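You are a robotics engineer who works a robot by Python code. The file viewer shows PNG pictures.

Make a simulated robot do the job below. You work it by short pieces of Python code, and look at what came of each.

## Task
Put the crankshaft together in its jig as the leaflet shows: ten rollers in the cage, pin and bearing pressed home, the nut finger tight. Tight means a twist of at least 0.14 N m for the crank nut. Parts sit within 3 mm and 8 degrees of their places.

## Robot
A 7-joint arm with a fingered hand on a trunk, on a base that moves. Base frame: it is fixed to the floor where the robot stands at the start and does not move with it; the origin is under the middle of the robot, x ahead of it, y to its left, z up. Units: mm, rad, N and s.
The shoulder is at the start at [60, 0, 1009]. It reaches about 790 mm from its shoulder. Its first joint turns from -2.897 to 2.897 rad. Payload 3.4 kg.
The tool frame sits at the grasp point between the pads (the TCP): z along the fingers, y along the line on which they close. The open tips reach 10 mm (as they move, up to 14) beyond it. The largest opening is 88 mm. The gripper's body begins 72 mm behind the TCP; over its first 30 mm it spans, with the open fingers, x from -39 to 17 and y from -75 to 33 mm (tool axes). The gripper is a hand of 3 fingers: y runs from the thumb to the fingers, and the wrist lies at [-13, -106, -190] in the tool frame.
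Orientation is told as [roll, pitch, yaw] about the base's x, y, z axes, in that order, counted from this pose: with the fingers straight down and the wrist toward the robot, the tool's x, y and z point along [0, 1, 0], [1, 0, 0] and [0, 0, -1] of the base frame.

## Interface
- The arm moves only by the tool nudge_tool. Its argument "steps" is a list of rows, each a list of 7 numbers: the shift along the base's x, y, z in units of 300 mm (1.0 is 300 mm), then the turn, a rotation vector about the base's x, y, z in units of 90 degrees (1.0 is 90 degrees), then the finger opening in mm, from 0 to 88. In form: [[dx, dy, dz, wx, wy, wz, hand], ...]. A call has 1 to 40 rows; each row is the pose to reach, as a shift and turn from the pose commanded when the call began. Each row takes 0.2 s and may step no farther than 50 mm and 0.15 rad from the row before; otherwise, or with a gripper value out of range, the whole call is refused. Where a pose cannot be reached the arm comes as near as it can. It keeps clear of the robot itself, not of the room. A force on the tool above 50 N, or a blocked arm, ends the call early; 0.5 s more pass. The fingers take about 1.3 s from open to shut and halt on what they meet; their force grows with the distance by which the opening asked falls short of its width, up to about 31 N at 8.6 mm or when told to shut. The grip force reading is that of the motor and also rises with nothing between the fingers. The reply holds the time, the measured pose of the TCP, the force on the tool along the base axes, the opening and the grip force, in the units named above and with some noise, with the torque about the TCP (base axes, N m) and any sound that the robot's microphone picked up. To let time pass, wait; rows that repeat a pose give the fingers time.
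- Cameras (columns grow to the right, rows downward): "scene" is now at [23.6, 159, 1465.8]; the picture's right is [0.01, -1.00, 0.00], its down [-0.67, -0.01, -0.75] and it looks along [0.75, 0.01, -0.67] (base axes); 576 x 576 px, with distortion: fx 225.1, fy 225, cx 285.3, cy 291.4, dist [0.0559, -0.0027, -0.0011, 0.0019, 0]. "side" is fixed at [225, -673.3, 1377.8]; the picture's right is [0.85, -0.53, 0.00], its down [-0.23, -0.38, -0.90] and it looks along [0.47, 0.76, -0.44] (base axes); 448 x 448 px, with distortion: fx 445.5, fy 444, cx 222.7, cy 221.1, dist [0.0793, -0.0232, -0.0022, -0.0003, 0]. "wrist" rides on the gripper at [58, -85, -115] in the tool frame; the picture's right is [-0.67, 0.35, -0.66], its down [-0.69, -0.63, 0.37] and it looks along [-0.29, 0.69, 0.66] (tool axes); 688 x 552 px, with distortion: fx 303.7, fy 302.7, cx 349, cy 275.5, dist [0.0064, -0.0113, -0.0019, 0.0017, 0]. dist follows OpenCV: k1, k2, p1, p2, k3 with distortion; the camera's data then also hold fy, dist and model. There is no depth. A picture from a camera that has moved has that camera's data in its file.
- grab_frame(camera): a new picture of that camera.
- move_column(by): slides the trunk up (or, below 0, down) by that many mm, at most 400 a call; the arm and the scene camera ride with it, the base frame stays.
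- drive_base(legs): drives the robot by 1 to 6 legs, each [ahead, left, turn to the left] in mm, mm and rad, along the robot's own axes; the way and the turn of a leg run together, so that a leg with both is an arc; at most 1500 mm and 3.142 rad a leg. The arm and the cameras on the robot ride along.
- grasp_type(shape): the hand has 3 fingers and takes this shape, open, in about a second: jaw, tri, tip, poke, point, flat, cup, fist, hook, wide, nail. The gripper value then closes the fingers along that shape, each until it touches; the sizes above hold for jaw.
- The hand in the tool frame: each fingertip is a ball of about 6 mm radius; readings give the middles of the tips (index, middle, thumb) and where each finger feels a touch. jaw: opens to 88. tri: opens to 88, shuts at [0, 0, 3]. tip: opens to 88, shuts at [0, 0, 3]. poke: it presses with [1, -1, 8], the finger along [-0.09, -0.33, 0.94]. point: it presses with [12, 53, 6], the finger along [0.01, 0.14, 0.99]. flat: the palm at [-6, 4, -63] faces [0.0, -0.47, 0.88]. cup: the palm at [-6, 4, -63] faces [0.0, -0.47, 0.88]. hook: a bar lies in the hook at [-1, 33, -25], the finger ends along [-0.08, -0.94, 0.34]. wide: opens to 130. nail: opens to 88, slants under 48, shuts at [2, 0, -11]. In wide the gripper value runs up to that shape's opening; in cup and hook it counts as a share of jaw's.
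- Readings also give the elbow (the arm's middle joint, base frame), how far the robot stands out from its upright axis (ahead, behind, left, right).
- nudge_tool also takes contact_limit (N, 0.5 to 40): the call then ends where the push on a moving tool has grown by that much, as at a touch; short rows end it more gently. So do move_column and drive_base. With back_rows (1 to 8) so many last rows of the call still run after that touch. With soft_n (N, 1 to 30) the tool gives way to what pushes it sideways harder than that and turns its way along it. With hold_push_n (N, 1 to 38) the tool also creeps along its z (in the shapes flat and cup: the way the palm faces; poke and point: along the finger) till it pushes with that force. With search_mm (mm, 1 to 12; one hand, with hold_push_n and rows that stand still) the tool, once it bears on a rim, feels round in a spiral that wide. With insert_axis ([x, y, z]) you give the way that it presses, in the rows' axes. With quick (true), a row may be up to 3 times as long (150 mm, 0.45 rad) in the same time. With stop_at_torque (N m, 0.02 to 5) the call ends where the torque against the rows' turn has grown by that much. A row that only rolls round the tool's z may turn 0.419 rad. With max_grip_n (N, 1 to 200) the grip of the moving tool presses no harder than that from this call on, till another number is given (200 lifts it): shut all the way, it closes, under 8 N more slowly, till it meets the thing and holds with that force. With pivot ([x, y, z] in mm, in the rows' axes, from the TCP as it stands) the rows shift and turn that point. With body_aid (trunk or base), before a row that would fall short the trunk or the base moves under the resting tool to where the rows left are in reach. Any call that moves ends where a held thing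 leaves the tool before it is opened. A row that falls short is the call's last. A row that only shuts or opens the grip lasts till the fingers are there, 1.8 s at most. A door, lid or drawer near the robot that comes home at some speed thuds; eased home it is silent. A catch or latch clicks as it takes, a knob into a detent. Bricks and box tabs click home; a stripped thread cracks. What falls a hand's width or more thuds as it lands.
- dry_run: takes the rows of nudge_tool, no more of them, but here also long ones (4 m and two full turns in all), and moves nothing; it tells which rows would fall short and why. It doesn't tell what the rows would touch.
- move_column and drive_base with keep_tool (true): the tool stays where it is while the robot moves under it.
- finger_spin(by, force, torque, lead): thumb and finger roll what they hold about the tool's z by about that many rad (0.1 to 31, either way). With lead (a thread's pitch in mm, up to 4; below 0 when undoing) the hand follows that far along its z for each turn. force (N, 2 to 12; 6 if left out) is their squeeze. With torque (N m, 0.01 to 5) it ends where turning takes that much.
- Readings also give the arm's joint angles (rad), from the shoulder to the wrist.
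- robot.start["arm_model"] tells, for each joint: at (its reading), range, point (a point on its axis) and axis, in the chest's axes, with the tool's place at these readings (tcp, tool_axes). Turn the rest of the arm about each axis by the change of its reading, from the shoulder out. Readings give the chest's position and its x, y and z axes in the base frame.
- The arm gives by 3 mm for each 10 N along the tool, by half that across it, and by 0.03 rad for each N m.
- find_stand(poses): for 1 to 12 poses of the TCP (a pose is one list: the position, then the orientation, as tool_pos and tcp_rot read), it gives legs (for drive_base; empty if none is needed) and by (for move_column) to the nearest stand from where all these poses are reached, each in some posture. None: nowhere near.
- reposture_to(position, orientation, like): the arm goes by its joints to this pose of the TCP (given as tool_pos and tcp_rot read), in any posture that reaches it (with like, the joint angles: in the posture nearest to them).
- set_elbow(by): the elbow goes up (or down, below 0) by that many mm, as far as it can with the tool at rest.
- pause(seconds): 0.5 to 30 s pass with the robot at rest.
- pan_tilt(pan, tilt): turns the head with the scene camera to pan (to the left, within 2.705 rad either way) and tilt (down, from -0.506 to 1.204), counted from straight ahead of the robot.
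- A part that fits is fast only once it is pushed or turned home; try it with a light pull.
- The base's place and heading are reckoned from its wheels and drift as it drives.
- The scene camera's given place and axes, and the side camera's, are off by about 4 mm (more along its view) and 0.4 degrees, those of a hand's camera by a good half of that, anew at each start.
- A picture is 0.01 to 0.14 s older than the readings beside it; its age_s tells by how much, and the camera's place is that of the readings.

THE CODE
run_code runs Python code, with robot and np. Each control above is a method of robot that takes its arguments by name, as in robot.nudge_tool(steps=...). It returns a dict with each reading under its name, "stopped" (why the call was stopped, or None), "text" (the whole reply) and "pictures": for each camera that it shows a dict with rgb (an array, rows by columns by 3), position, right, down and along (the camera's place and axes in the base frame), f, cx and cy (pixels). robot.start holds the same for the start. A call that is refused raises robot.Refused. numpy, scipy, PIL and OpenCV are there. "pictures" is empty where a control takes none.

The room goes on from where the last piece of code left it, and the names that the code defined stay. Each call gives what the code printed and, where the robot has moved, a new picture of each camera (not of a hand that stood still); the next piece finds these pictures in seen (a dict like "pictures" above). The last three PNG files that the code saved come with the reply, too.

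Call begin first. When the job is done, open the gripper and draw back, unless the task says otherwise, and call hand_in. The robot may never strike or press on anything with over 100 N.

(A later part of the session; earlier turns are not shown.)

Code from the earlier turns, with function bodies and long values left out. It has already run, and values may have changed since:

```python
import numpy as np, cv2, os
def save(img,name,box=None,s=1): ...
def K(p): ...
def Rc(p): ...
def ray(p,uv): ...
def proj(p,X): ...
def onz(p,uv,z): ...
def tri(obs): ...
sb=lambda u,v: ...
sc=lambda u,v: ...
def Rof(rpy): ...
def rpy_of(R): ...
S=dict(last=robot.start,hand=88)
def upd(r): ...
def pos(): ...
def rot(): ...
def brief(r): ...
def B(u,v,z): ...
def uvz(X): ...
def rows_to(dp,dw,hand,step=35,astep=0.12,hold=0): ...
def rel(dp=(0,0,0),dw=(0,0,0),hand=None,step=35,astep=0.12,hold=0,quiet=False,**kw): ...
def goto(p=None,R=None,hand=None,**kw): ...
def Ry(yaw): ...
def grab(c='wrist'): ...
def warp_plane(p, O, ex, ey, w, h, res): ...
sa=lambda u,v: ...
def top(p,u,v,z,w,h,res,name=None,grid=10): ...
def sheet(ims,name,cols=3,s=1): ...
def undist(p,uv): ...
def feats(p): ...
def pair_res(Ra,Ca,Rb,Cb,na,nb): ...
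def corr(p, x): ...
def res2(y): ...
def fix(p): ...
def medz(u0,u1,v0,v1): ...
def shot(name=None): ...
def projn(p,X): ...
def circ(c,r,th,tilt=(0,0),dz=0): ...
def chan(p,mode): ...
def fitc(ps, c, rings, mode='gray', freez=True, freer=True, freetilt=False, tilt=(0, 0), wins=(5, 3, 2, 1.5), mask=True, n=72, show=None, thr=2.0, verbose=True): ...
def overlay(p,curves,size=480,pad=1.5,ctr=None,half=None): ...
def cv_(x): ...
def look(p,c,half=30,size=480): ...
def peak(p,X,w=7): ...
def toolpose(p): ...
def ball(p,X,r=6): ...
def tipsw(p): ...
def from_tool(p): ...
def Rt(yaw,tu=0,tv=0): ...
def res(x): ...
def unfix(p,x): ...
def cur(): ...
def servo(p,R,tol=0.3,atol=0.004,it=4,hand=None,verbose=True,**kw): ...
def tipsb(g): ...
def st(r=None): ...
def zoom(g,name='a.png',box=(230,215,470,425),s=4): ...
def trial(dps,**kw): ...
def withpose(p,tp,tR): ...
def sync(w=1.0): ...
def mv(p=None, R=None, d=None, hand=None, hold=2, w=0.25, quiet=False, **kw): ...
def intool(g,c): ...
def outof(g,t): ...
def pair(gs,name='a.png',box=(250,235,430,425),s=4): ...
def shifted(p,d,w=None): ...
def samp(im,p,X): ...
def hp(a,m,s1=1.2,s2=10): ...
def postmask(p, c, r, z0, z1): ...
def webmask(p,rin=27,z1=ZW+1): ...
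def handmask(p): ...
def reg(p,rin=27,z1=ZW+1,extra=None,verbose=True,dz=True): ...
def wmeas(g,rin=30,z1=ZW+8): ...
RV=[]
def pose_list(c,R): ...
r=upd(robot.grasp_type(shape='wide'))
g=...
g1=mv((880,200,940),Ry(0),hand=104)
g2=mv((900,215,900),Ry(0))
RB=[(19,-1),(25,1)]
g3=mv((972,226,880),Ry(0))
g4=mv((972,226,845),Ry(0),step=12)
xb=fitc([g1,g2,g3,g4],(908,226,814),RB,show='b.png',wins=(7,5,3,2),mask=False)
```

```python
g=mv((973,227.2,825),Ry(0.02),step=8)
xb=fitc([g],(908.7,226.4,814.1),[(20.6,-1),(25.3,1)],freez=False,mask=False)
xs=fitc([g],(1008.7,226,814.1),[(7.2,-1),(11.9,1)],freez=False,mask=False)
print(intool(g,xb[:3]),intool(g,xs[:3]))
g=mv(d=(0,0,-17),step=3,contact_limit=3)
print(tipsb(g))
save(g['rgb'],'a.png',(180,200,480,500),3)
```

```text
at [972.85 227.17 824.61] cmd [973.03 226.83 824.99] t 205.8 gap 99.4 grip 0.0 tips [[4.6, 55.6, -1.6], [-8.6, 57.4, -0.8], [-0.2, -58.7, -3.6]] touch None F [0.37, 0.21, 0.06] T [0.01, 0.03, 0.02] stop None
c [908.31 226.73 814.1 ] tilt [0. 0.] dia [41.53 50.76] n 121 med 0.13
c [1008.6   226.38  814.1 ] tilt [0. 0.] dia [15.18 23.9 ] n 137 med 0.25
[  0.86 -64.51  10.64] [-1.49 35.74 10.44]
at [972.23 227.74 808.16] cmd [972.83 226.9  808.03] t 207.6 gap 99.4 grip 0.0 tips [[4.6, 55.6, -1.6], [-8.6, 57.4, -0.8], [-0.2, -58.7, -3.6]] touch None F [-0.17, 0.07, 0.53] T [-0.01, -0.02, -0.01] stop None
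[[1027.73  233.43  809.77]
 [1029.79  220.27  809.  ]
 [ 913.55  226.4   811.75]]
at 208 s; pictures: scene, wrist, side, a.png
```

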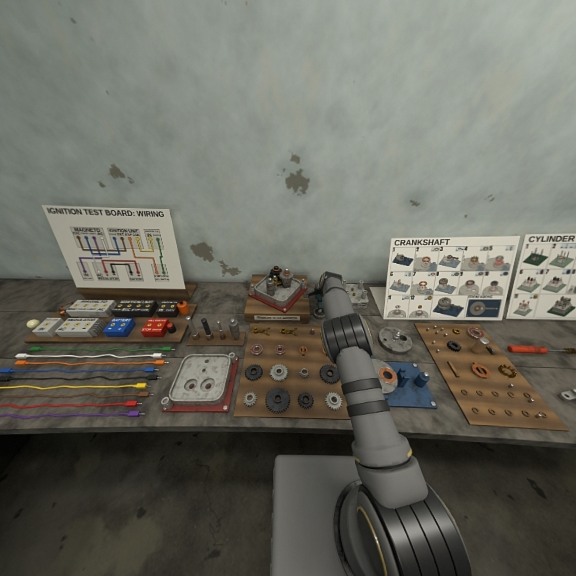

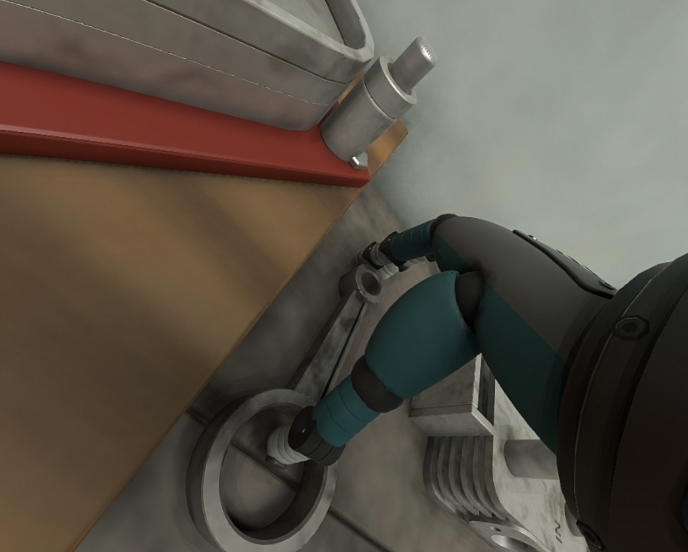

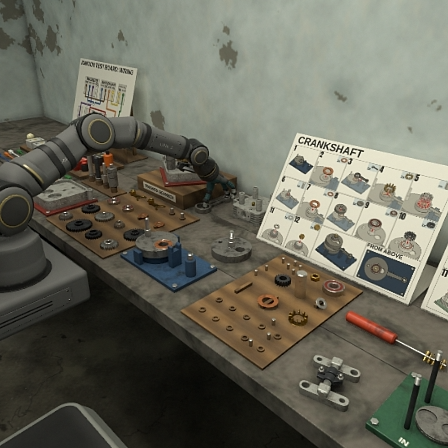

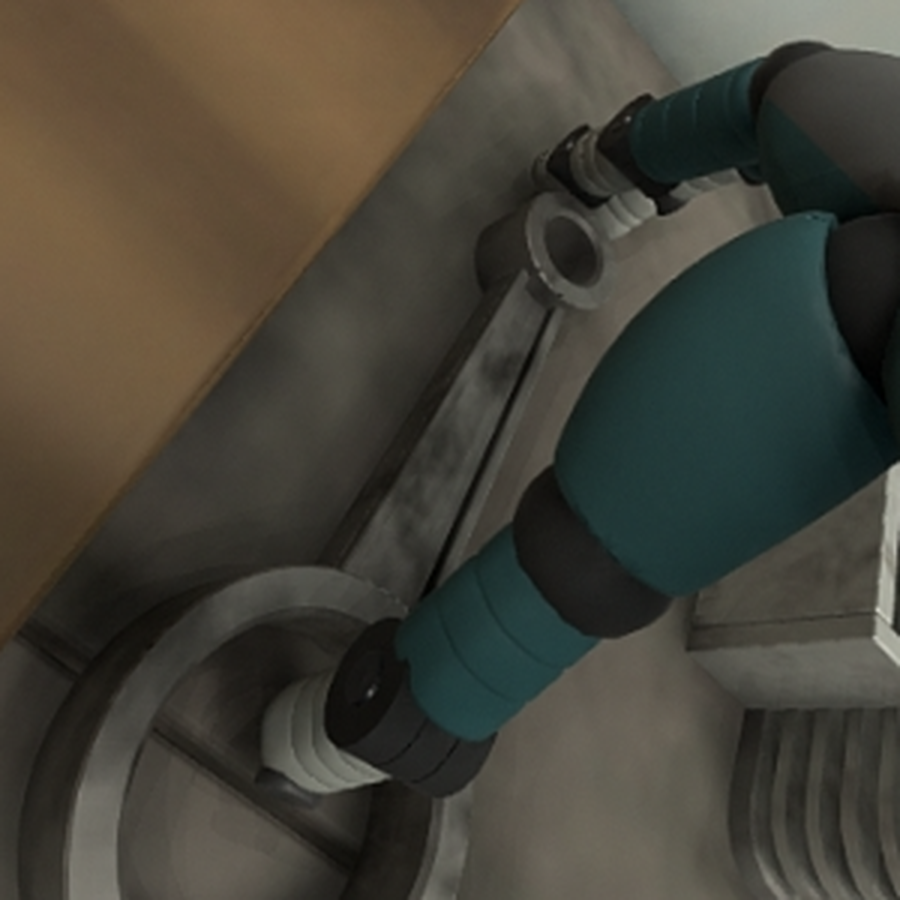

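```python
g=mv(d=(0,0,0.8),hand=94)
g0=mv(hand=0,max_grip_n=18,hold=3);print(tipsb(g0))
if S['last']['finger_gap']>80:
    g=mv(d=(0,0,7),step=2);upd(robot.pause(seconds=1));st()
    g=shot()
pair([g0,g],box=(180,220,440,550),s=3)
```

```text
at [972.68 227.17 808.43] cmd [972.91 226.83 808.84] t 209.0 gap 94.0 grip 1.3 tips [[6.0, 48.0, 2.6], [-9.4, 52.7, 0.6], [-0.2, -52.5, -1.7]] touch [[3.9, 41.6, -4.9], None, [0.1, -47.8, -5.3]] F [-0.13, 0.63, 1.67] T [0.04, -0.12, 0.03] stop None
at [973.32 226.88 809.85] cmd [973.42 226.97 810.07] t 210.8 gap 22.8 grip 17.8 tips [[4.8, 7.4, 1.3], [-8.7, 18.8, 2.3], [1.0, -7.1, -0.7]] touch [[3.4, 3.5, 0.9], [-12.1, 16.2, 1.5], [0.3, -2.9, -1.2]] F [0.02, 0.31, 2.95] T [0.03, -0.02, 0.01] stop stopped in row 4: the held thing left the tool; the commanded pose is now the measured one
[[980.62 231.81 808.54]
 [992.27 218.53 807.54]
 [966.2  227.74 810.56]]
at 211 s; pictures: scene, wrist, side, a.png
```

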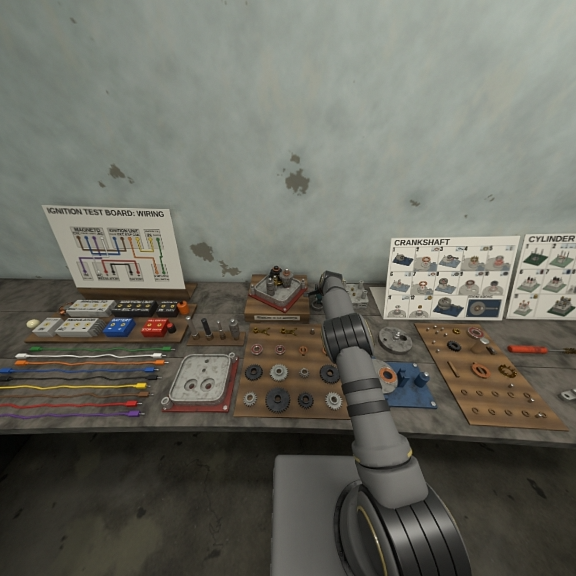

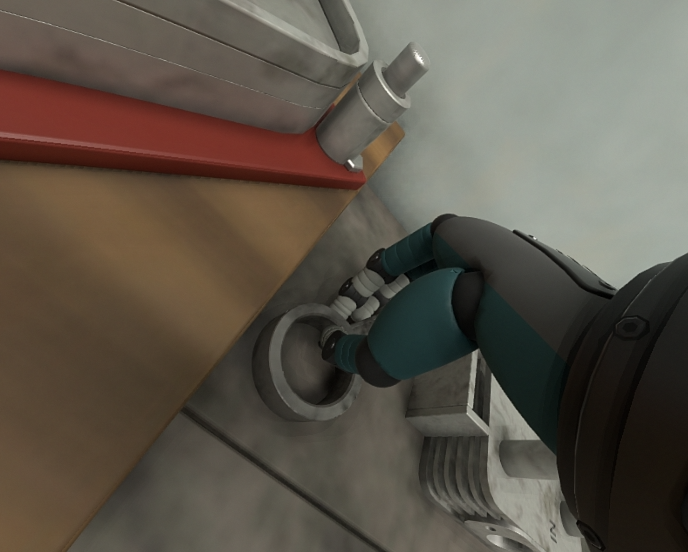

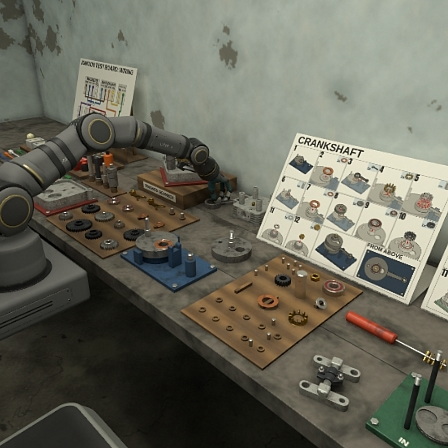

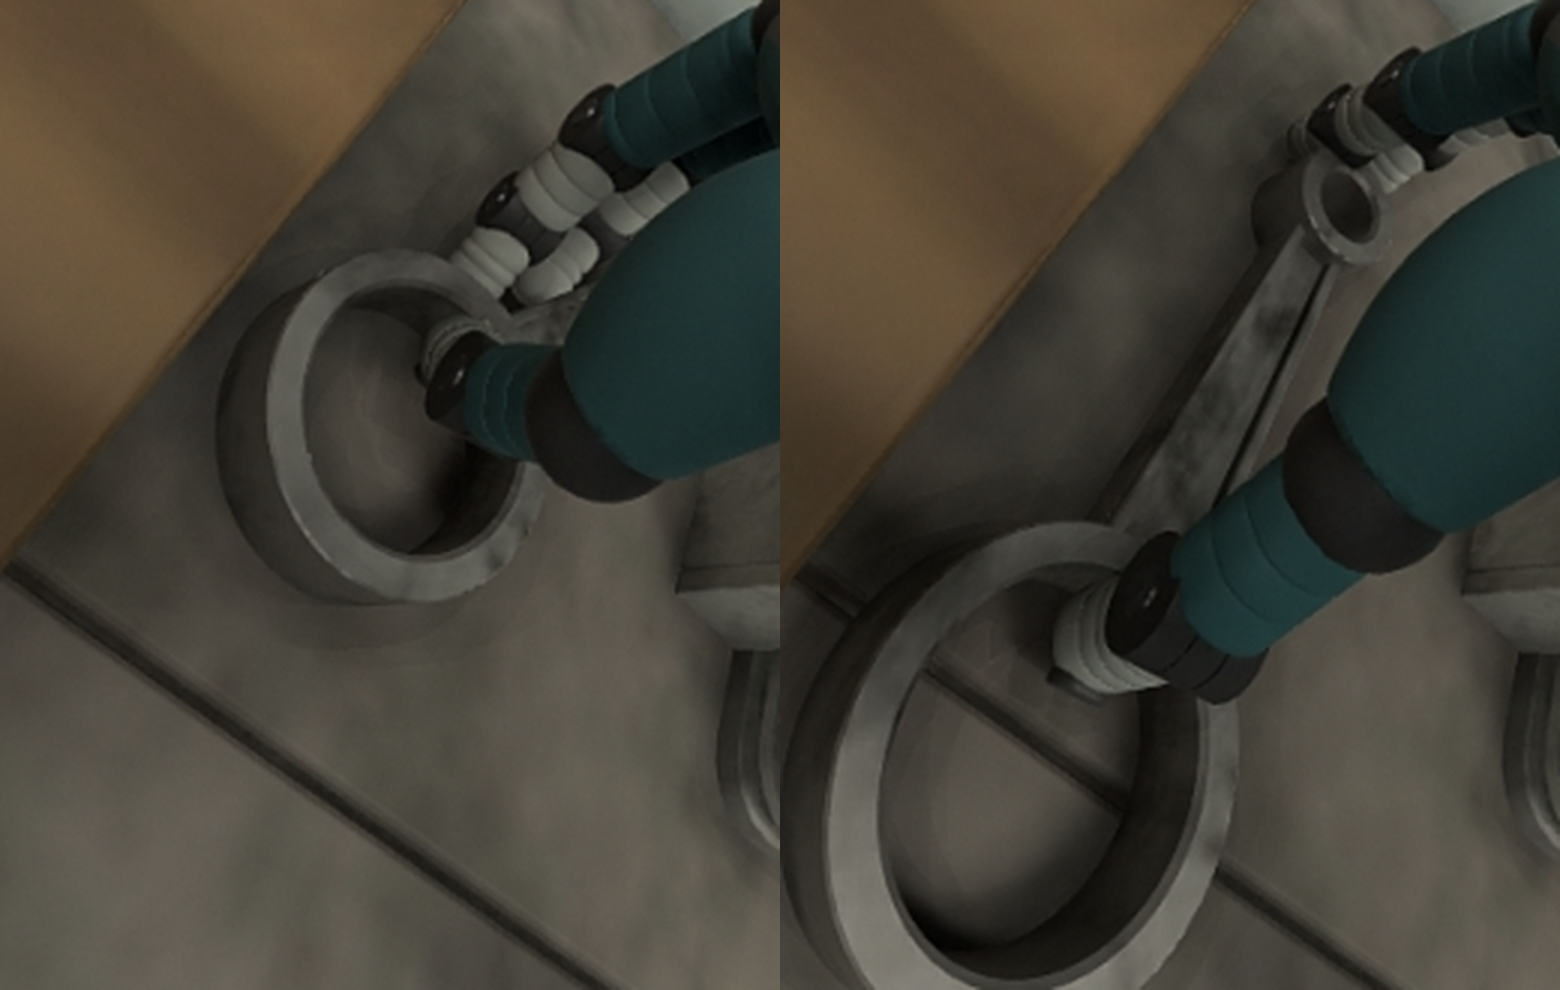

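```python
g=mv(d=(0,0,0.5),hand=26)
g=mv(d=(0,0,60),step=8)
g1=mv((930,165,925),Ry(0),hand=60)
g2=mv((955,185,925),Ry(0))
sheet([top(g1,990,200,814,200,200,4,grid=20),top(g2,990,200,814,200,200,4,grid=20)],'a.png',2)
```

```text
at [971.95 228.4  810.87] cmd [973.12 227.22 810.73] t 212.2 gap 20.9 grip 0.1 tips [[3.7, 9.5, 1.0], [-8.7, 16.8, 1.4], [1.5, -8.6, 0.4]] touch [None, [-12.8, 13.6, 2.1], [-0.9, -4.3, -0.2]] F [-0.06, 0.29, -0.17] T [0.01, -0.01, 0.03] stop None
at [971.77 227.1  869.49] cmd [972.85 227.15 870.73] t 214.3 gap 25.6 grip 0.0 tips [[5.2, 19.3, 3.3], [-9.0, 19.1, 3.4], [0.1, -19.8, 3.0]] touch None F [-0.23, 0.1, 0.26] T [0.01, -0.01, 0.0] stop None
at [929.66 163.67 926.26] cmd [930.05 164.61 925.38] t 215.5 gap 59.5 grip 0.1 tips [[4.6, 35.4, 3.2], [-10.0, 36.0, 3.6], [-0.7, -38.1, 2.8]] touch None F [-0.76, 0.17, 0.33] T [0.01, 0.03, 0.02] stop None
at [953.17 187.55 926.06] cmd [954.7  185.58 925.27] t 216.1 gap 59.6 grip 0.0 tips [[5.4, 36.5, 3.1], [-10.0, 36.0, 3.6], [-0.7, -38.1, 2.8]] touch None F [0.73, 0.84, 0.32] T [0.03, 0.0, 0.0] stop None
at 216 s; pictures: scene, wrist, side, a.png
```

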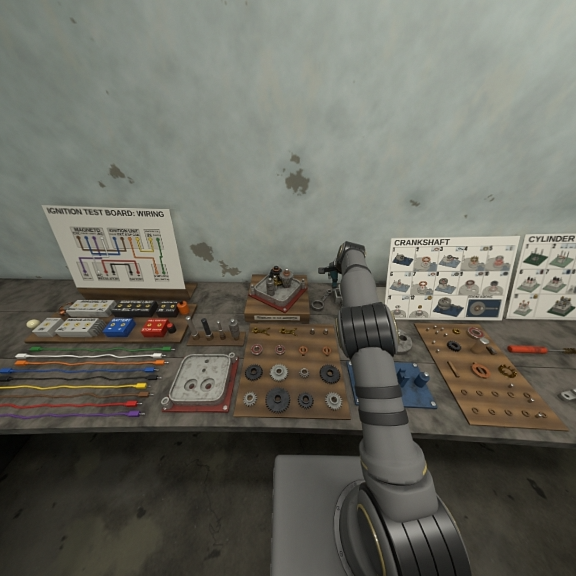

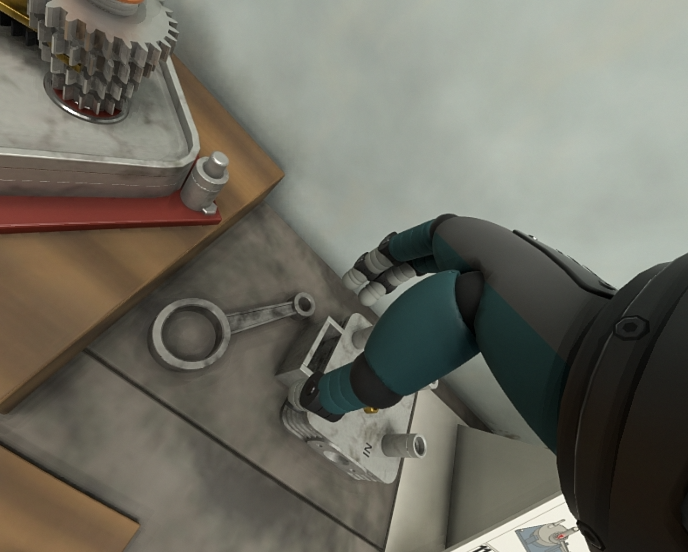

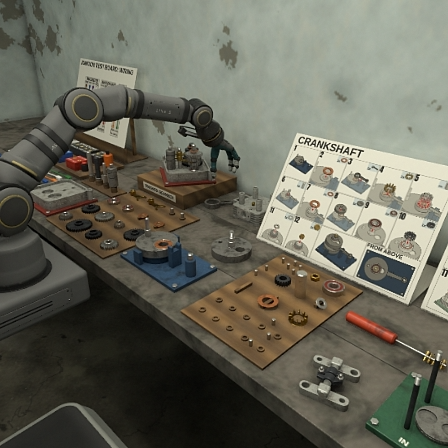

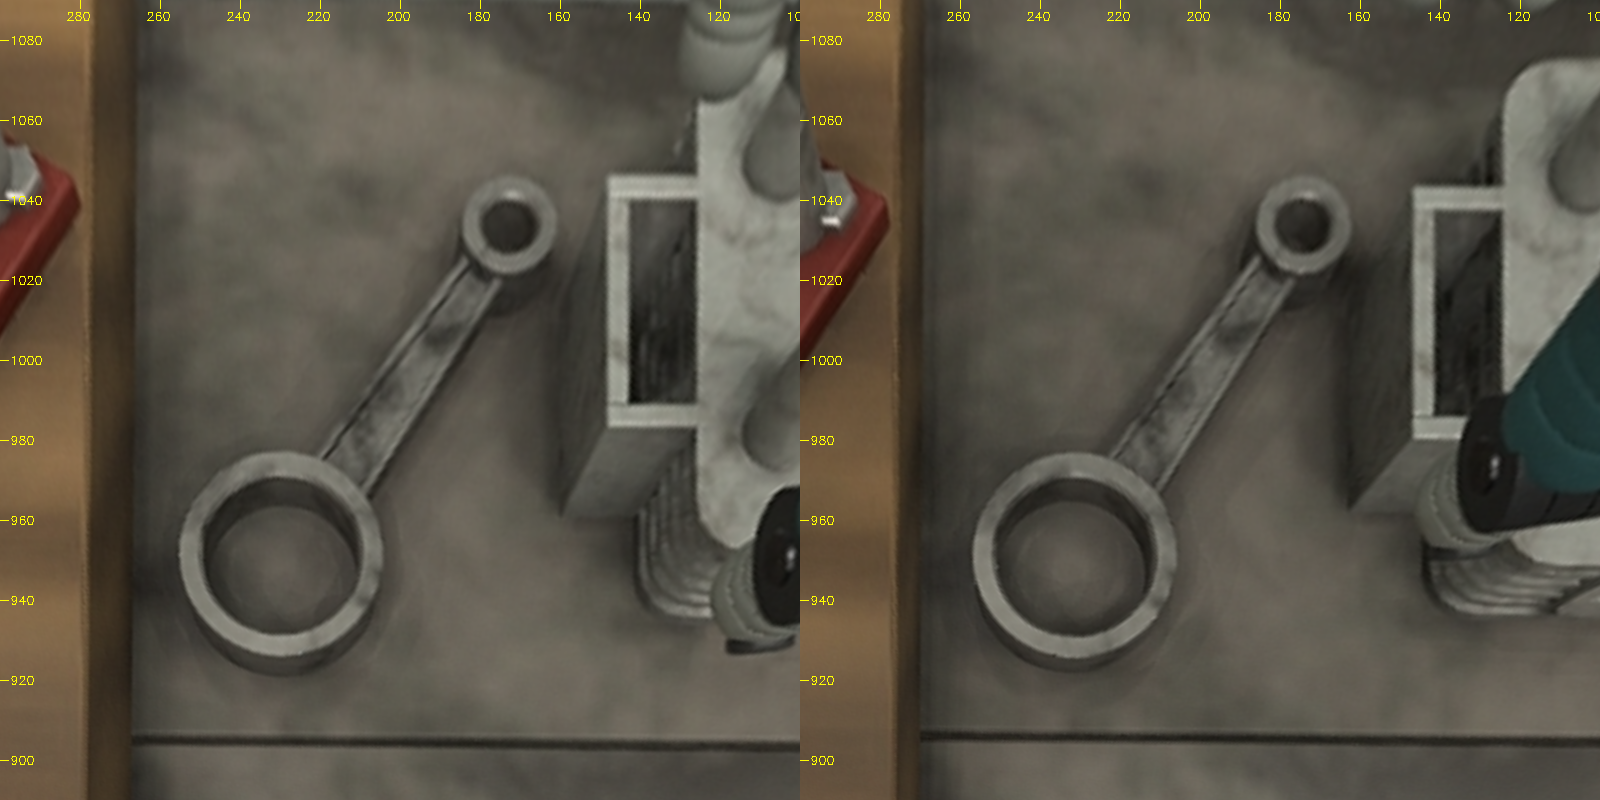

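```python
r=upd(robot.grasp_type(shape='poke'));st(r);S['hand']=0
g=mv((950,230,860),Ry(0),step=15);print(tipsb(g))
xb=fitc([g],(951.5,230.5,814.1),[(20.6,-1),(25.3,1)],freez=False,mask=False,wins=(8,5,3,2))
tp_=tipsb(g)[0];print(tp_)
g=mv(d=(xb[0]-tp_[0]-3,xb[1]-tp_[1],822-tp_[2]),step=10);print(tipsb(g))
g=mv(d=(0,0,-12.5),step=3,contact_limit=3);print(tipsb(g))
zoom(g)
```

```text
t 217.7 gap 0.0 grip 0.0 tips [[1.0, 4.4, 4.2], [-8.6, -3.0, -34.4], [9.7, 0.9, -31.6]] touch None F [0.2, 0.4, -0.3] T [-0.01, 0.01, -0.03] stop None
at [949.54 229.53 859.57] cmd [949.96 229.88 859.88] t 219.5 gap 0.0 grip 0.0 tips [[2.7, 0.1, 2.1], [-8.0, -3.3, -39.3], [5.1, -2.3, -34.3]] touch None F [-0.13, 0.26, -0.28] T [0.01, 0.03, -0.02] stop None
[[949.64 232.22 857.46]
 [946.2  221.66 898.89]
 [947.17 234.75 893.84]]
c [951.91 229.61 814.1 ] tilt [0. 0.] dia [40.95 51.06] n 139 med 0.26
[949.64 232.22 857.46]
at [950.09 226.28 824.79] cmd [949.45 226.97 824.5 ] t 221.0 gap 0.0 grip 0.0 tips [[2.7, 0.1, 2.1], [-8.0, -3.3, -39.3], [5.1, -2.3, -34.3]] touch None F [0.21, -0.1, 0.04] T [-0.03, 0.0, 0.01] stop None
[[950.19 228.98 822.69]
 [946.76 218.33 864.1 ]
 [947.74 231.43 859.08]]
at [949.77 227.12 812.14] cmd [949.5  226.95 812.09] t 222.6 gap 0.0 grip 0.0 tips [[2.7, 0.1, 2.1], [-8.0, -3.3, -39.3], [5.1, -2.3, -34.3]] touch None F [0.12, -0.16, -0.05] T [-0.02, -0.03, 0.06] stop None
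[[949.87 229.81 810.04]
 [946.4  219.18 851.45]
 [947.4  232.27 846.43]]
at 223 s; pictures: scene, wrist, side, a.png
```

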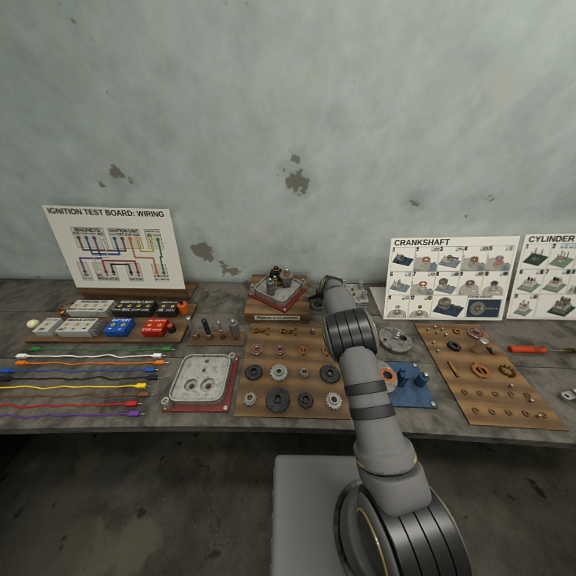

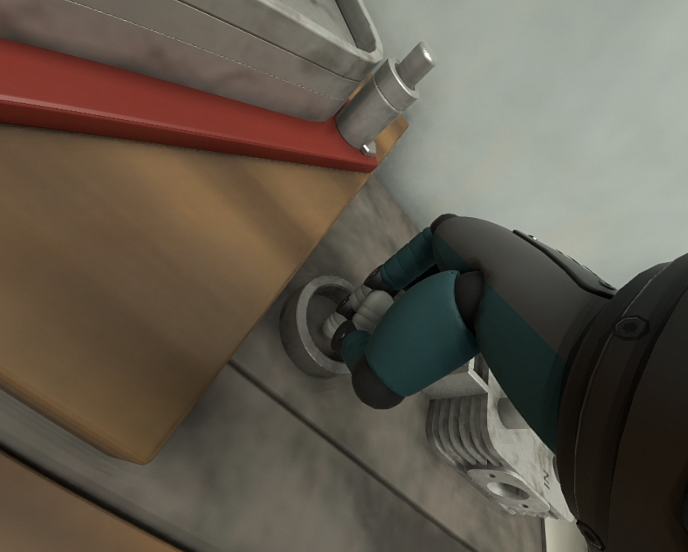

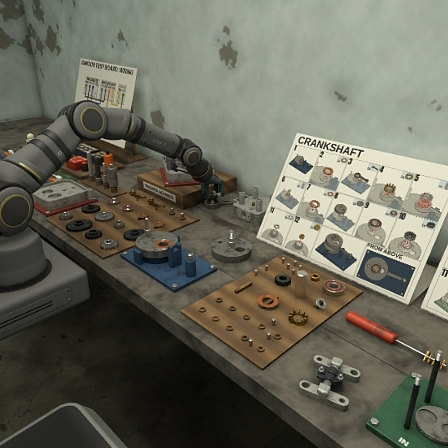

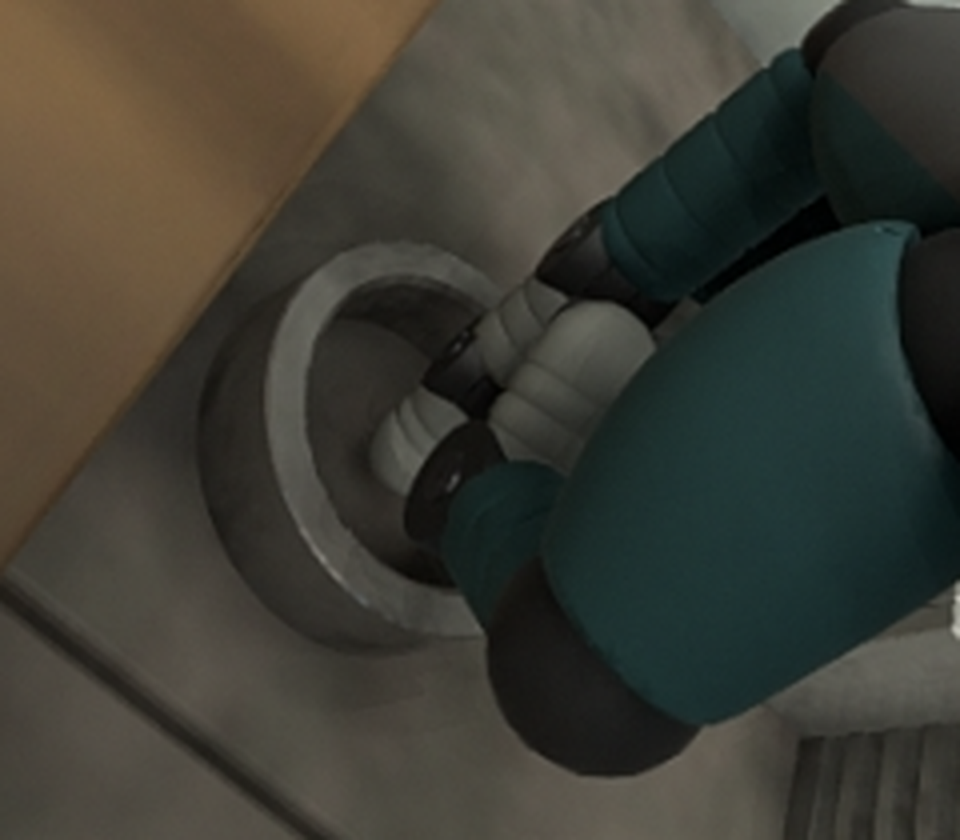

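```python
g=mv((874,226,811.5),step=5,contact_limit=5)
ga=g;sa_=grab('side')
g=mv((874,190,811.5),step=5,contact_limit=5)
gb=g
g=mv(d=(0,0,70),step=12)
g=mv((870,130,925))
top(g,920,190,814,200,200,4,'a.png',grid=20)
```

```text
at [873.41 226.13 811.4 ] cmd [874.07 225.97 811.51] t 226.7 gap 0.0 grip 0.0 tips [[3.0, -5.8, -0.4], [-8.0, -3.3, -39.3], [5.1, -2.3, -34.3]] touch [[2.6, -10.8, -0.5], None, None] F [0.27, 0.21, 0.06] T [-0.01, 0.0, 0.03] stop None
at [874.01 190.02 811.32] cmd [874.24 190.03 811.47] t 228.9 gap 0.0 grip 0.0 tips [[0.9, 2.0, 3.1], [-8.0, -3.3, -39.3], [5.1, -2.3, -34.3]] touch [[-4.7, 1.5, 2.9], None, None] F [-0.17, 0.74, 0.51] T [-0.02, -0.01, -0.02] stop None
at [872.21 190.25 881.69] cmd [873.93 190.07 881.4 ] t 230.6 gap 0.0 grip 0.1 tips [[2.0, -0.3, 1.8], [-8.0, -3.3, -39.3], [5.1, -2.3, -34.3]] touch None F [0.54, -0.22, 0.2] T [-0.02, 0.01, -0.02] stop None
at [869.85 129.51 924.78] cmd [869.92 129.92 925.01] t 231.8 gap 0.0 grip 0.1 tips [[2.0, -0.3, 1.8], [-8.0, -3.3, -39.3], [5.1, -2.3, -34.3]] touch None F [-0.73, 0.03, 0.33] T [0.02, 0.01, -0.04] stop None
at 232 s; pictures: scene, wrist, side, a.png
```

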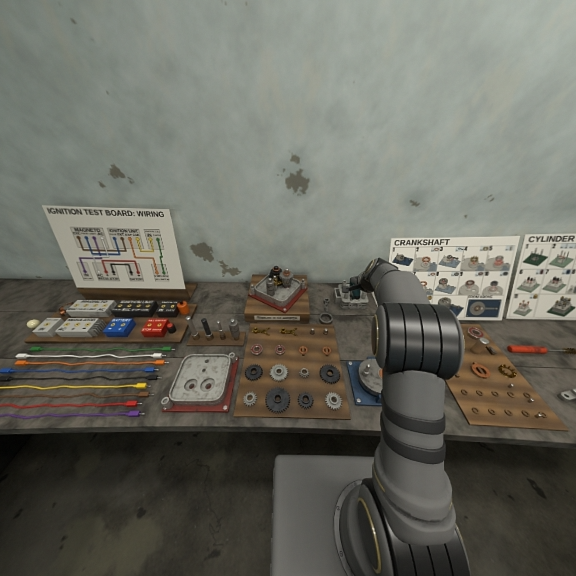

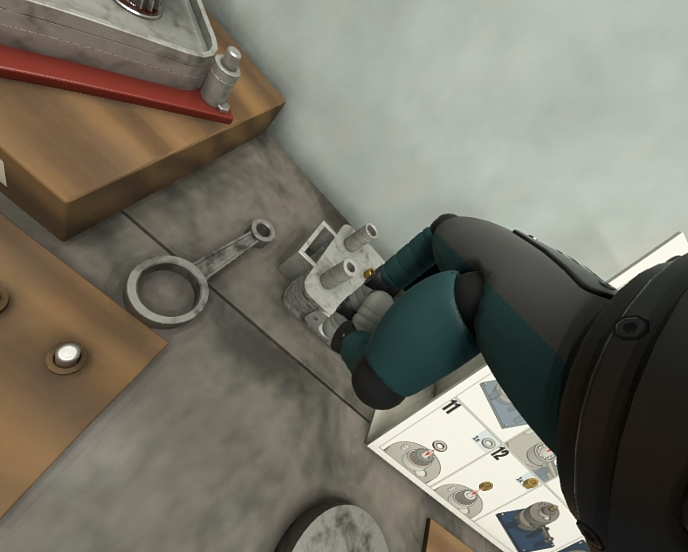

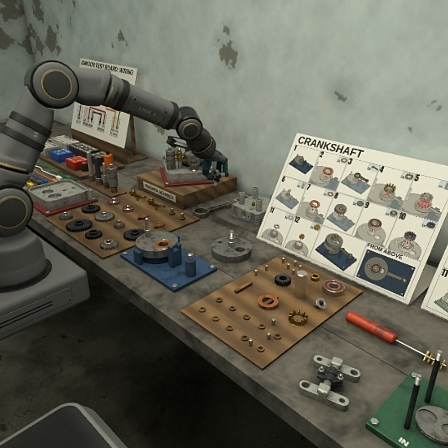

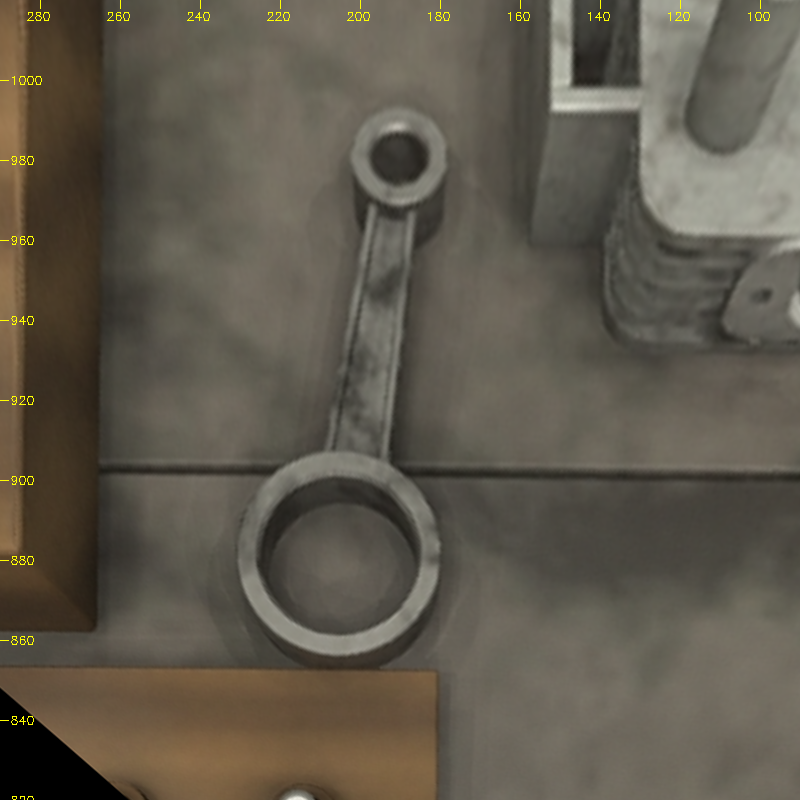

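```python
g=mv((884,200,850),step=20)
g=mv((884,200,811.5),step=6,contact_limit=3)
for c in [(884,150),(852,118),(775,100),(735,128)]:
    g=mv((*c,811.5),step=5,contact_limit=5)
    if S['last']['stopped']: break
g=mv(d=(2,-2,70),step=12)
g=mv((790,50,925))
top(g,800,120,814,200,200,4,'a.png',grid=20)
```

```text
at [883.82 200.37 849.84] cmd [883.98 200.11 850.05] t 233.5 gap 0.0 grip 0.0 tips [[2.0, -0.3, 1.8], [-8.0, -3.3, -39.3], [5.1, -2.3, -34.3]] touch None F [0.23, -0.2, 0.07] T [0.02, 0.02, -0.06] stop None
at [883.35 199.5  812.28] cmd [883.98 199.82 811.71] t 235.7 gap 0.0 grip 0.0 tips [[2.0, -0.3, 1.8], [-8.0, -3.3, -39.3], [5.1, -2.3, -34.3]] touch None F [0.19, 0.5, -0.44] T [0.0, -0.01, -0.01] stop None
at [884.02 151.87 810.49] cmd [884.09 150.18 811.29] t 238.2 gap 0.0 grip 0.0 tips [[3.1, -4.0, 1.3], [-8.0, -3.3, -39.3], [5.1, -2.3, -34.3]] touch [[-1.9, -5.0, 1.0], None, None] F [0.33, 0.44, 0.0] T [-0.03, 0.03, 0.0] stop None
at [852.23 117.28 812.89] cmd [852.07 117.74 811.76] t 241.2 gap 0.0 grip 0.0 tips [[2.2, -5.3, -0.3], [-8.0, -3.3, -39.3], [5.1, -2.3, -34.3]] touch [[-0.9, -8.4, 0.3], None, None] F [0.64, 0.66, 0.22] T [0.01, -0.01, 0.0] stop None
at [774.03 100.24 811.21] cmd [774.76 100.11 811.47] t 245.1 gap 0.0 grip 0.1 tips [[2.5, -5.9, -1.1], [-8.0, -3.3, -39.3], [5.1, -2.3, -34.3]] touch [[1.7, -10.8, -0.4], None, None] F [0.54, 0.32, 0.31] T [0.0, -0.01, -0.03] stop None
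at [733.26 128.71 809.98] cmd [734.89 128.18 811.19] t 248.1 gap 0.0 grip 0.0 tips [[1.8, -0.9, 2.3], [-8.0, -3.3, -39.3], [5.1, -2.3, -34.3]] touch None F [0.09, -0.63, 0.03] T [0.01, 0.02, 0.02] stop None
at [738.1  127.26 880.42] cmd [737.18 126.36 881.13] t 249.7 gap 0.0 grip 0.1 tips [[1.5, -0.2, 3.2], [-8.0, -3.3, -39.3], [5.1, -2.3, -34.3]] touch None F [-0.49, 0.17, -0.04] T [0.03, 0.03, 0.0] stop None
at [788.98  49.55 924.62] cmd [789.73  49.79 924.94] t 250.8 gap 0.0 grip 0.1 tips [[1.5, -0.2, 3.2], [-8.0, -3.3, -39.3], [5.1, -2.3, -34.3]] touch None F [0.96, -0.03, 0.1] T [0.0, 0.01, 0.01] stop None
at 251 s; pictures: scene, wrist, side, a.png
```

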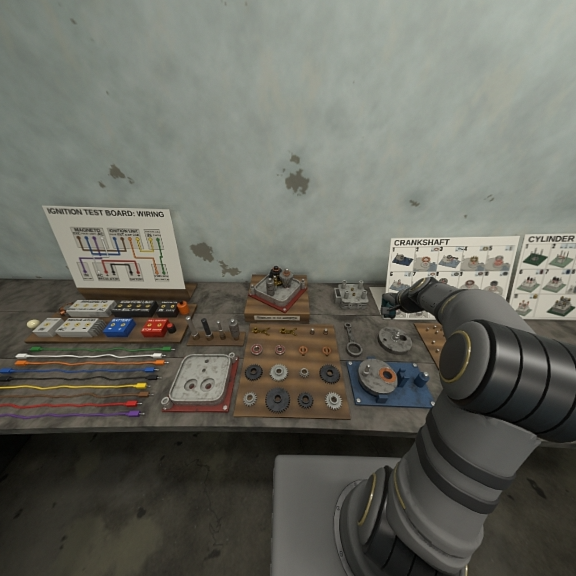

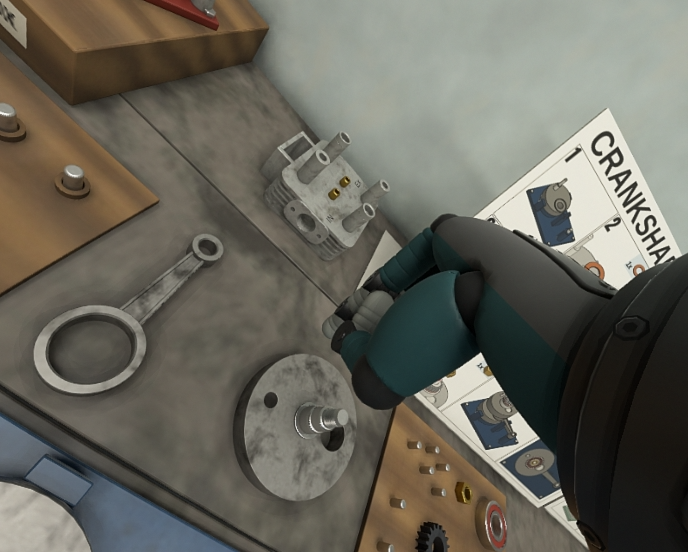

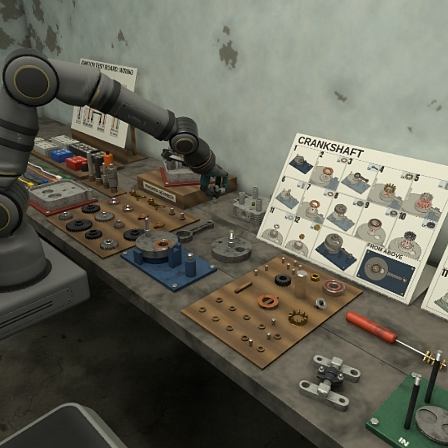

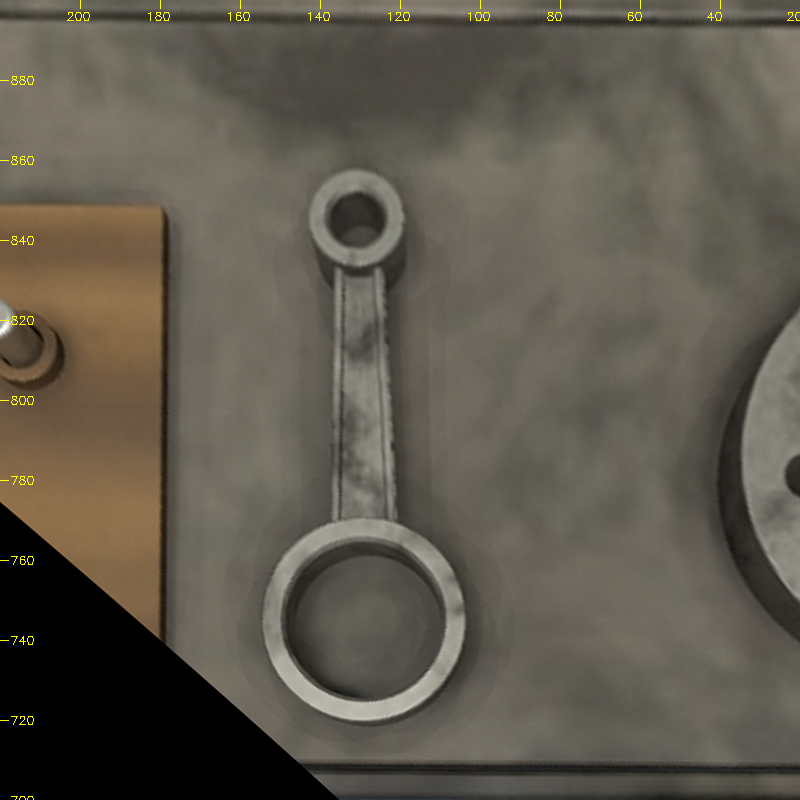

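```python
r=upd(robot.grasp_type(shape='jaw'));S['hand']=40
print(robot.dry_run(steps=rows_to(B(811,130,900)-S['cp'],[0,0,1.588],40)+[rows_to(B(811,130,810)-S['cp'],[0,0,1.588],40)[-1]])['text'])
g1=mv((811,130,900),Ry(1.588),hand=34);print(S['last']['joint angles'])
g2=mv((811,130,845),step=15)
RB=[(20.6,-1),(25.3,1)];RS=[(7.3,-1),(11.9,1)]
xb=fitc([g2],(745.3,129,814.1),RB,freez=False,mask=False,wins=(8,5,3,2))
xs=fitc([g1],(845.3,130.7,814.1),RS,freez=False,wins=(8,5,3,2))
xb1=fitc([g1],(745.3,129,814.1),RB,freez=False,wins=(8,5,3,2))
top(g2,795,130,811.5,80,150,6,'a.png')
```

```text
every row is in reach
fingertips at the last pose, as now bent (base frame): [[747.0, 349.0, 806.0], [759.0, 356.0, 807.0], [773.0, 260.0, 808.0]]
at [810.26 128.41 899.88] cmd [810.97 129.89 900.09] t 255.4 gap 33.7 grip 0.0 tips [[5.4, 22.9, 3.0], [-8.7, 23.2, 2.6], [-0.4, -23.4, 2.2]] touch None F [-0.16, 0.17, 0.15] T [0.0, 0.01, 0.0] stop None
[0.579, 0.897, 0.473, 1.035, 0.258, 1.447, -1.868]
at [810.81 128.23 846.53] cmd [810.86 129.68 845.26] t 256.7 gap 33.7 grip 0.0 tips [[5.4, 22.9, 3.0], [-8.7, 23.2, 2.6], [-0.4, -23.4, 2.2]] touch None F [0.19, -0.15, -0.39] T [-0.03, 0.01, -0.03] stop None
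c [744.81 129.09 814.1 ] tilt [0. 0.] dia [41.72 51.15] n 113 med 0.14
c [844.3  129.07 814.1 ] tilt [0. 0.] dia [16.65 24.66] n 51 med 0.22
c [743.44 127.74 814.1 ] tilt [0. 0.] dia [40.97 50.36] n 143 med 0.14
at 257 s; pictures: scene, wrist, side, a.png
```

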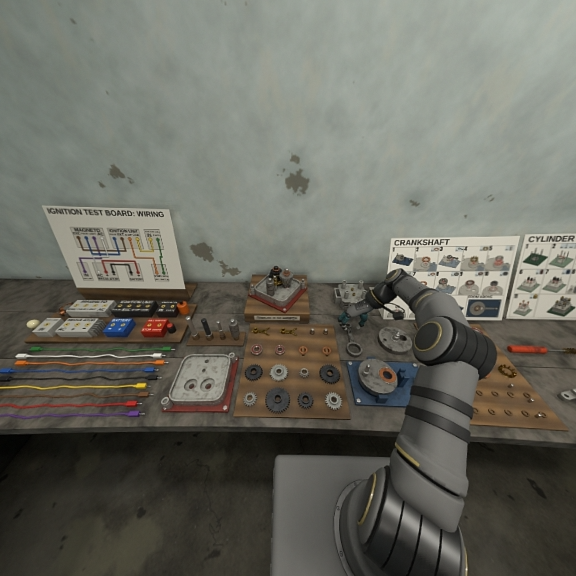

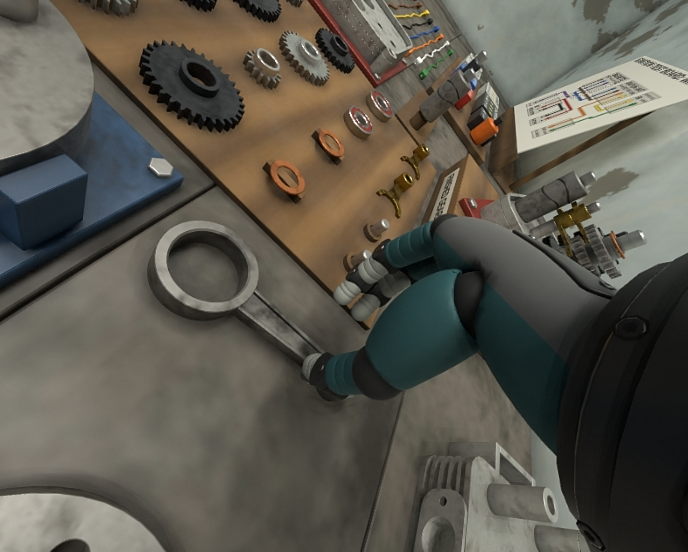

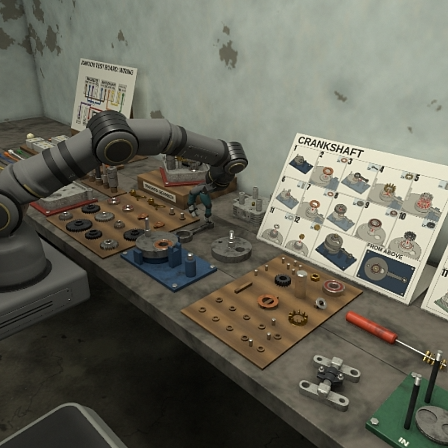

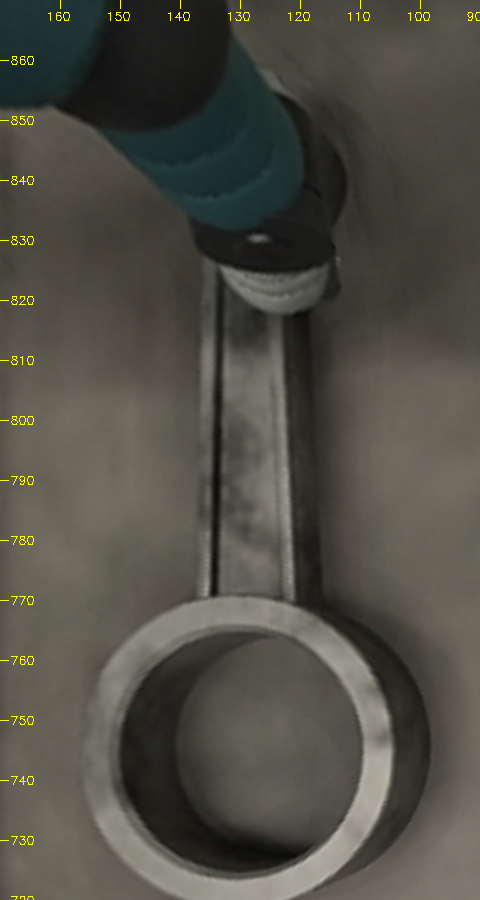

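```python
g=mv((809.7,130.2,822),step=8,hand=26)
xb=fitc([g],(745,129,814.1),RB,freez=False,mask=False);print(intool(g,xb[:3]))
g=mv(d=(0,0,-11.6),step=2,contact_limit=2.5);print(tipsb(g))
g=mv(hand=16)
g0=mv(hand=3,max_grip_n=25,hold=3);print(tipsb(g0))
xb=fitc([g0],(745,129,814.1),RB,freez=False,mask=False);tb=intool(g0,xb[:3]);print(tb)
top(g0,780,130,811.5,80,110,7,'b.png')
g=mv(d=(0,0,10),step=2);upd(robot.pause(seconds=1));st();g=shot()
RB2=[(xb[5],-1),(xb[6],1)]
x=fitc([g],outof(g,tb),RB2,freer=False,freetilt=True,mask=False,wins=(12,8,5,3,2));print(intool(g,x[:3]))
pair([g0,g],box=(130,150,430,430),s=2.5)
```

```text
at [809.79 130.5  822.05] cmd [809.8  130.33 821.99] t 257.9 gap 24.8 grip 0.1 tips [[5.2, 17.8, 2.9], [-8.5, 19.6, 3.2], [-0.3, -17.8, 2.4]] touch None F [0.37, 0.33, -0.21] T [0.01, 0.02, 0.0] stop None
c [743.61 129.95 814.1 ] tilt [0. 0.] dia [41.76 51.1 ] n 125 med 0.13
[66.11  0.41  8.5 ]
at [810.87 130.11 809.06] cmd [810.99 130.3  809.6 ] t 259.9 gap 26.0 grip 0.1 tips [[5.3, 18.8, 3.0], [-8.5, 19.6, 3.2], [0.4, -19.8, 1.9]] touch [[8.3, 19.6, 9.4], [-7.5, 17.3, 10.2], None] F [0.35, -0.24, 0.88] T [0.01, -0.04, 0.0] stop stopped in row 8: the force on the tool changed by as much as was asked; the commanded pose now lies on the row's line, as far along as the tool got
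[[805.32 148.84 806.1 ]
 [819.11 149.81 805.8 ]
 [810.7  110.31 807.16]]
at [810.98 130.28 809.14] cmd [811.01 130.34 809.61] t 261.1 gap 14.3 grip 3.7 tips [[5.3, 12.1, 3.5], [-9.0, 11.9, 3.6], [0.3, -10.9, 1.9]] touch [[5.2, 8.7, 3.5], [-9.1, 8.6, 3.1], [0.2, -6.6, 1.8]] F [-0.13, 0.28, 0.33] T [0.01, 0.04, 0.0] stop None
at [811.14 130.04 808.75] cmd [811.07 130.32 809.53] t 262.4 gap 12.9 grip 24.8 tips [[5.0, 11.0, 1.7], [-9.3, 11.6, 1.5], [-0.3, -9.8, 1.8]] touch [[5.2, 9.1, 2.2], [-9.5, 8.0, 2.0], [0.1, -5.8, 1.4]] F [0.14, 0.16, 0.01] T [0.03, 0.04, 0.0] stop None
[[806.   140.98 807.09]
 [820.29 141.75 807.18]
 [811.54 120.25 806.95]]
c [744.69 129.59 814.1 ] tilt [0. 0.] dia [41.43 50.61] n 128 med 0.12
[66.49  0.34 -4.83]
at [811.98 130.25 820.36] cmd [811.4  130.28 819.66] t 263.8 gap 12.9 grip 25.3 tips [[5.0, 11.0, 1.7], [-10.2, 10.5, 1.6], [-0.3, -9.8, 1.8]] touch [[4.6, 8.0, 1.9], [-9.9, 6.7, 1.9], [-0.3, -6.0, 0.6]] F [0.17, -0.36, -2.22] T [-0.04, -0.09, -0.03] stop None
t 264.8 gap 12.9 grip 24.7 tips [[5.0, 11.0, 1.7], [-10.2, 10.5, 1.6], [-0.3, -9.8, 1.8]] touch [[5.1, 8.1, 1.2], [-10.4, 8.6, 1.6], [0.5, -6.3, 1.2]] F [0.13, 0.07, -1.87] T [0.0, -0.05, 0.02] stop None
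c [744.2  127.15 826.57] tilt [8.72 5.05] dia [41.43 50.61] n 90 med 0.52
[67.85 -2.36 -6.04]
at 265 s; pictures: scene, wrist, side, b.png, a.png
```

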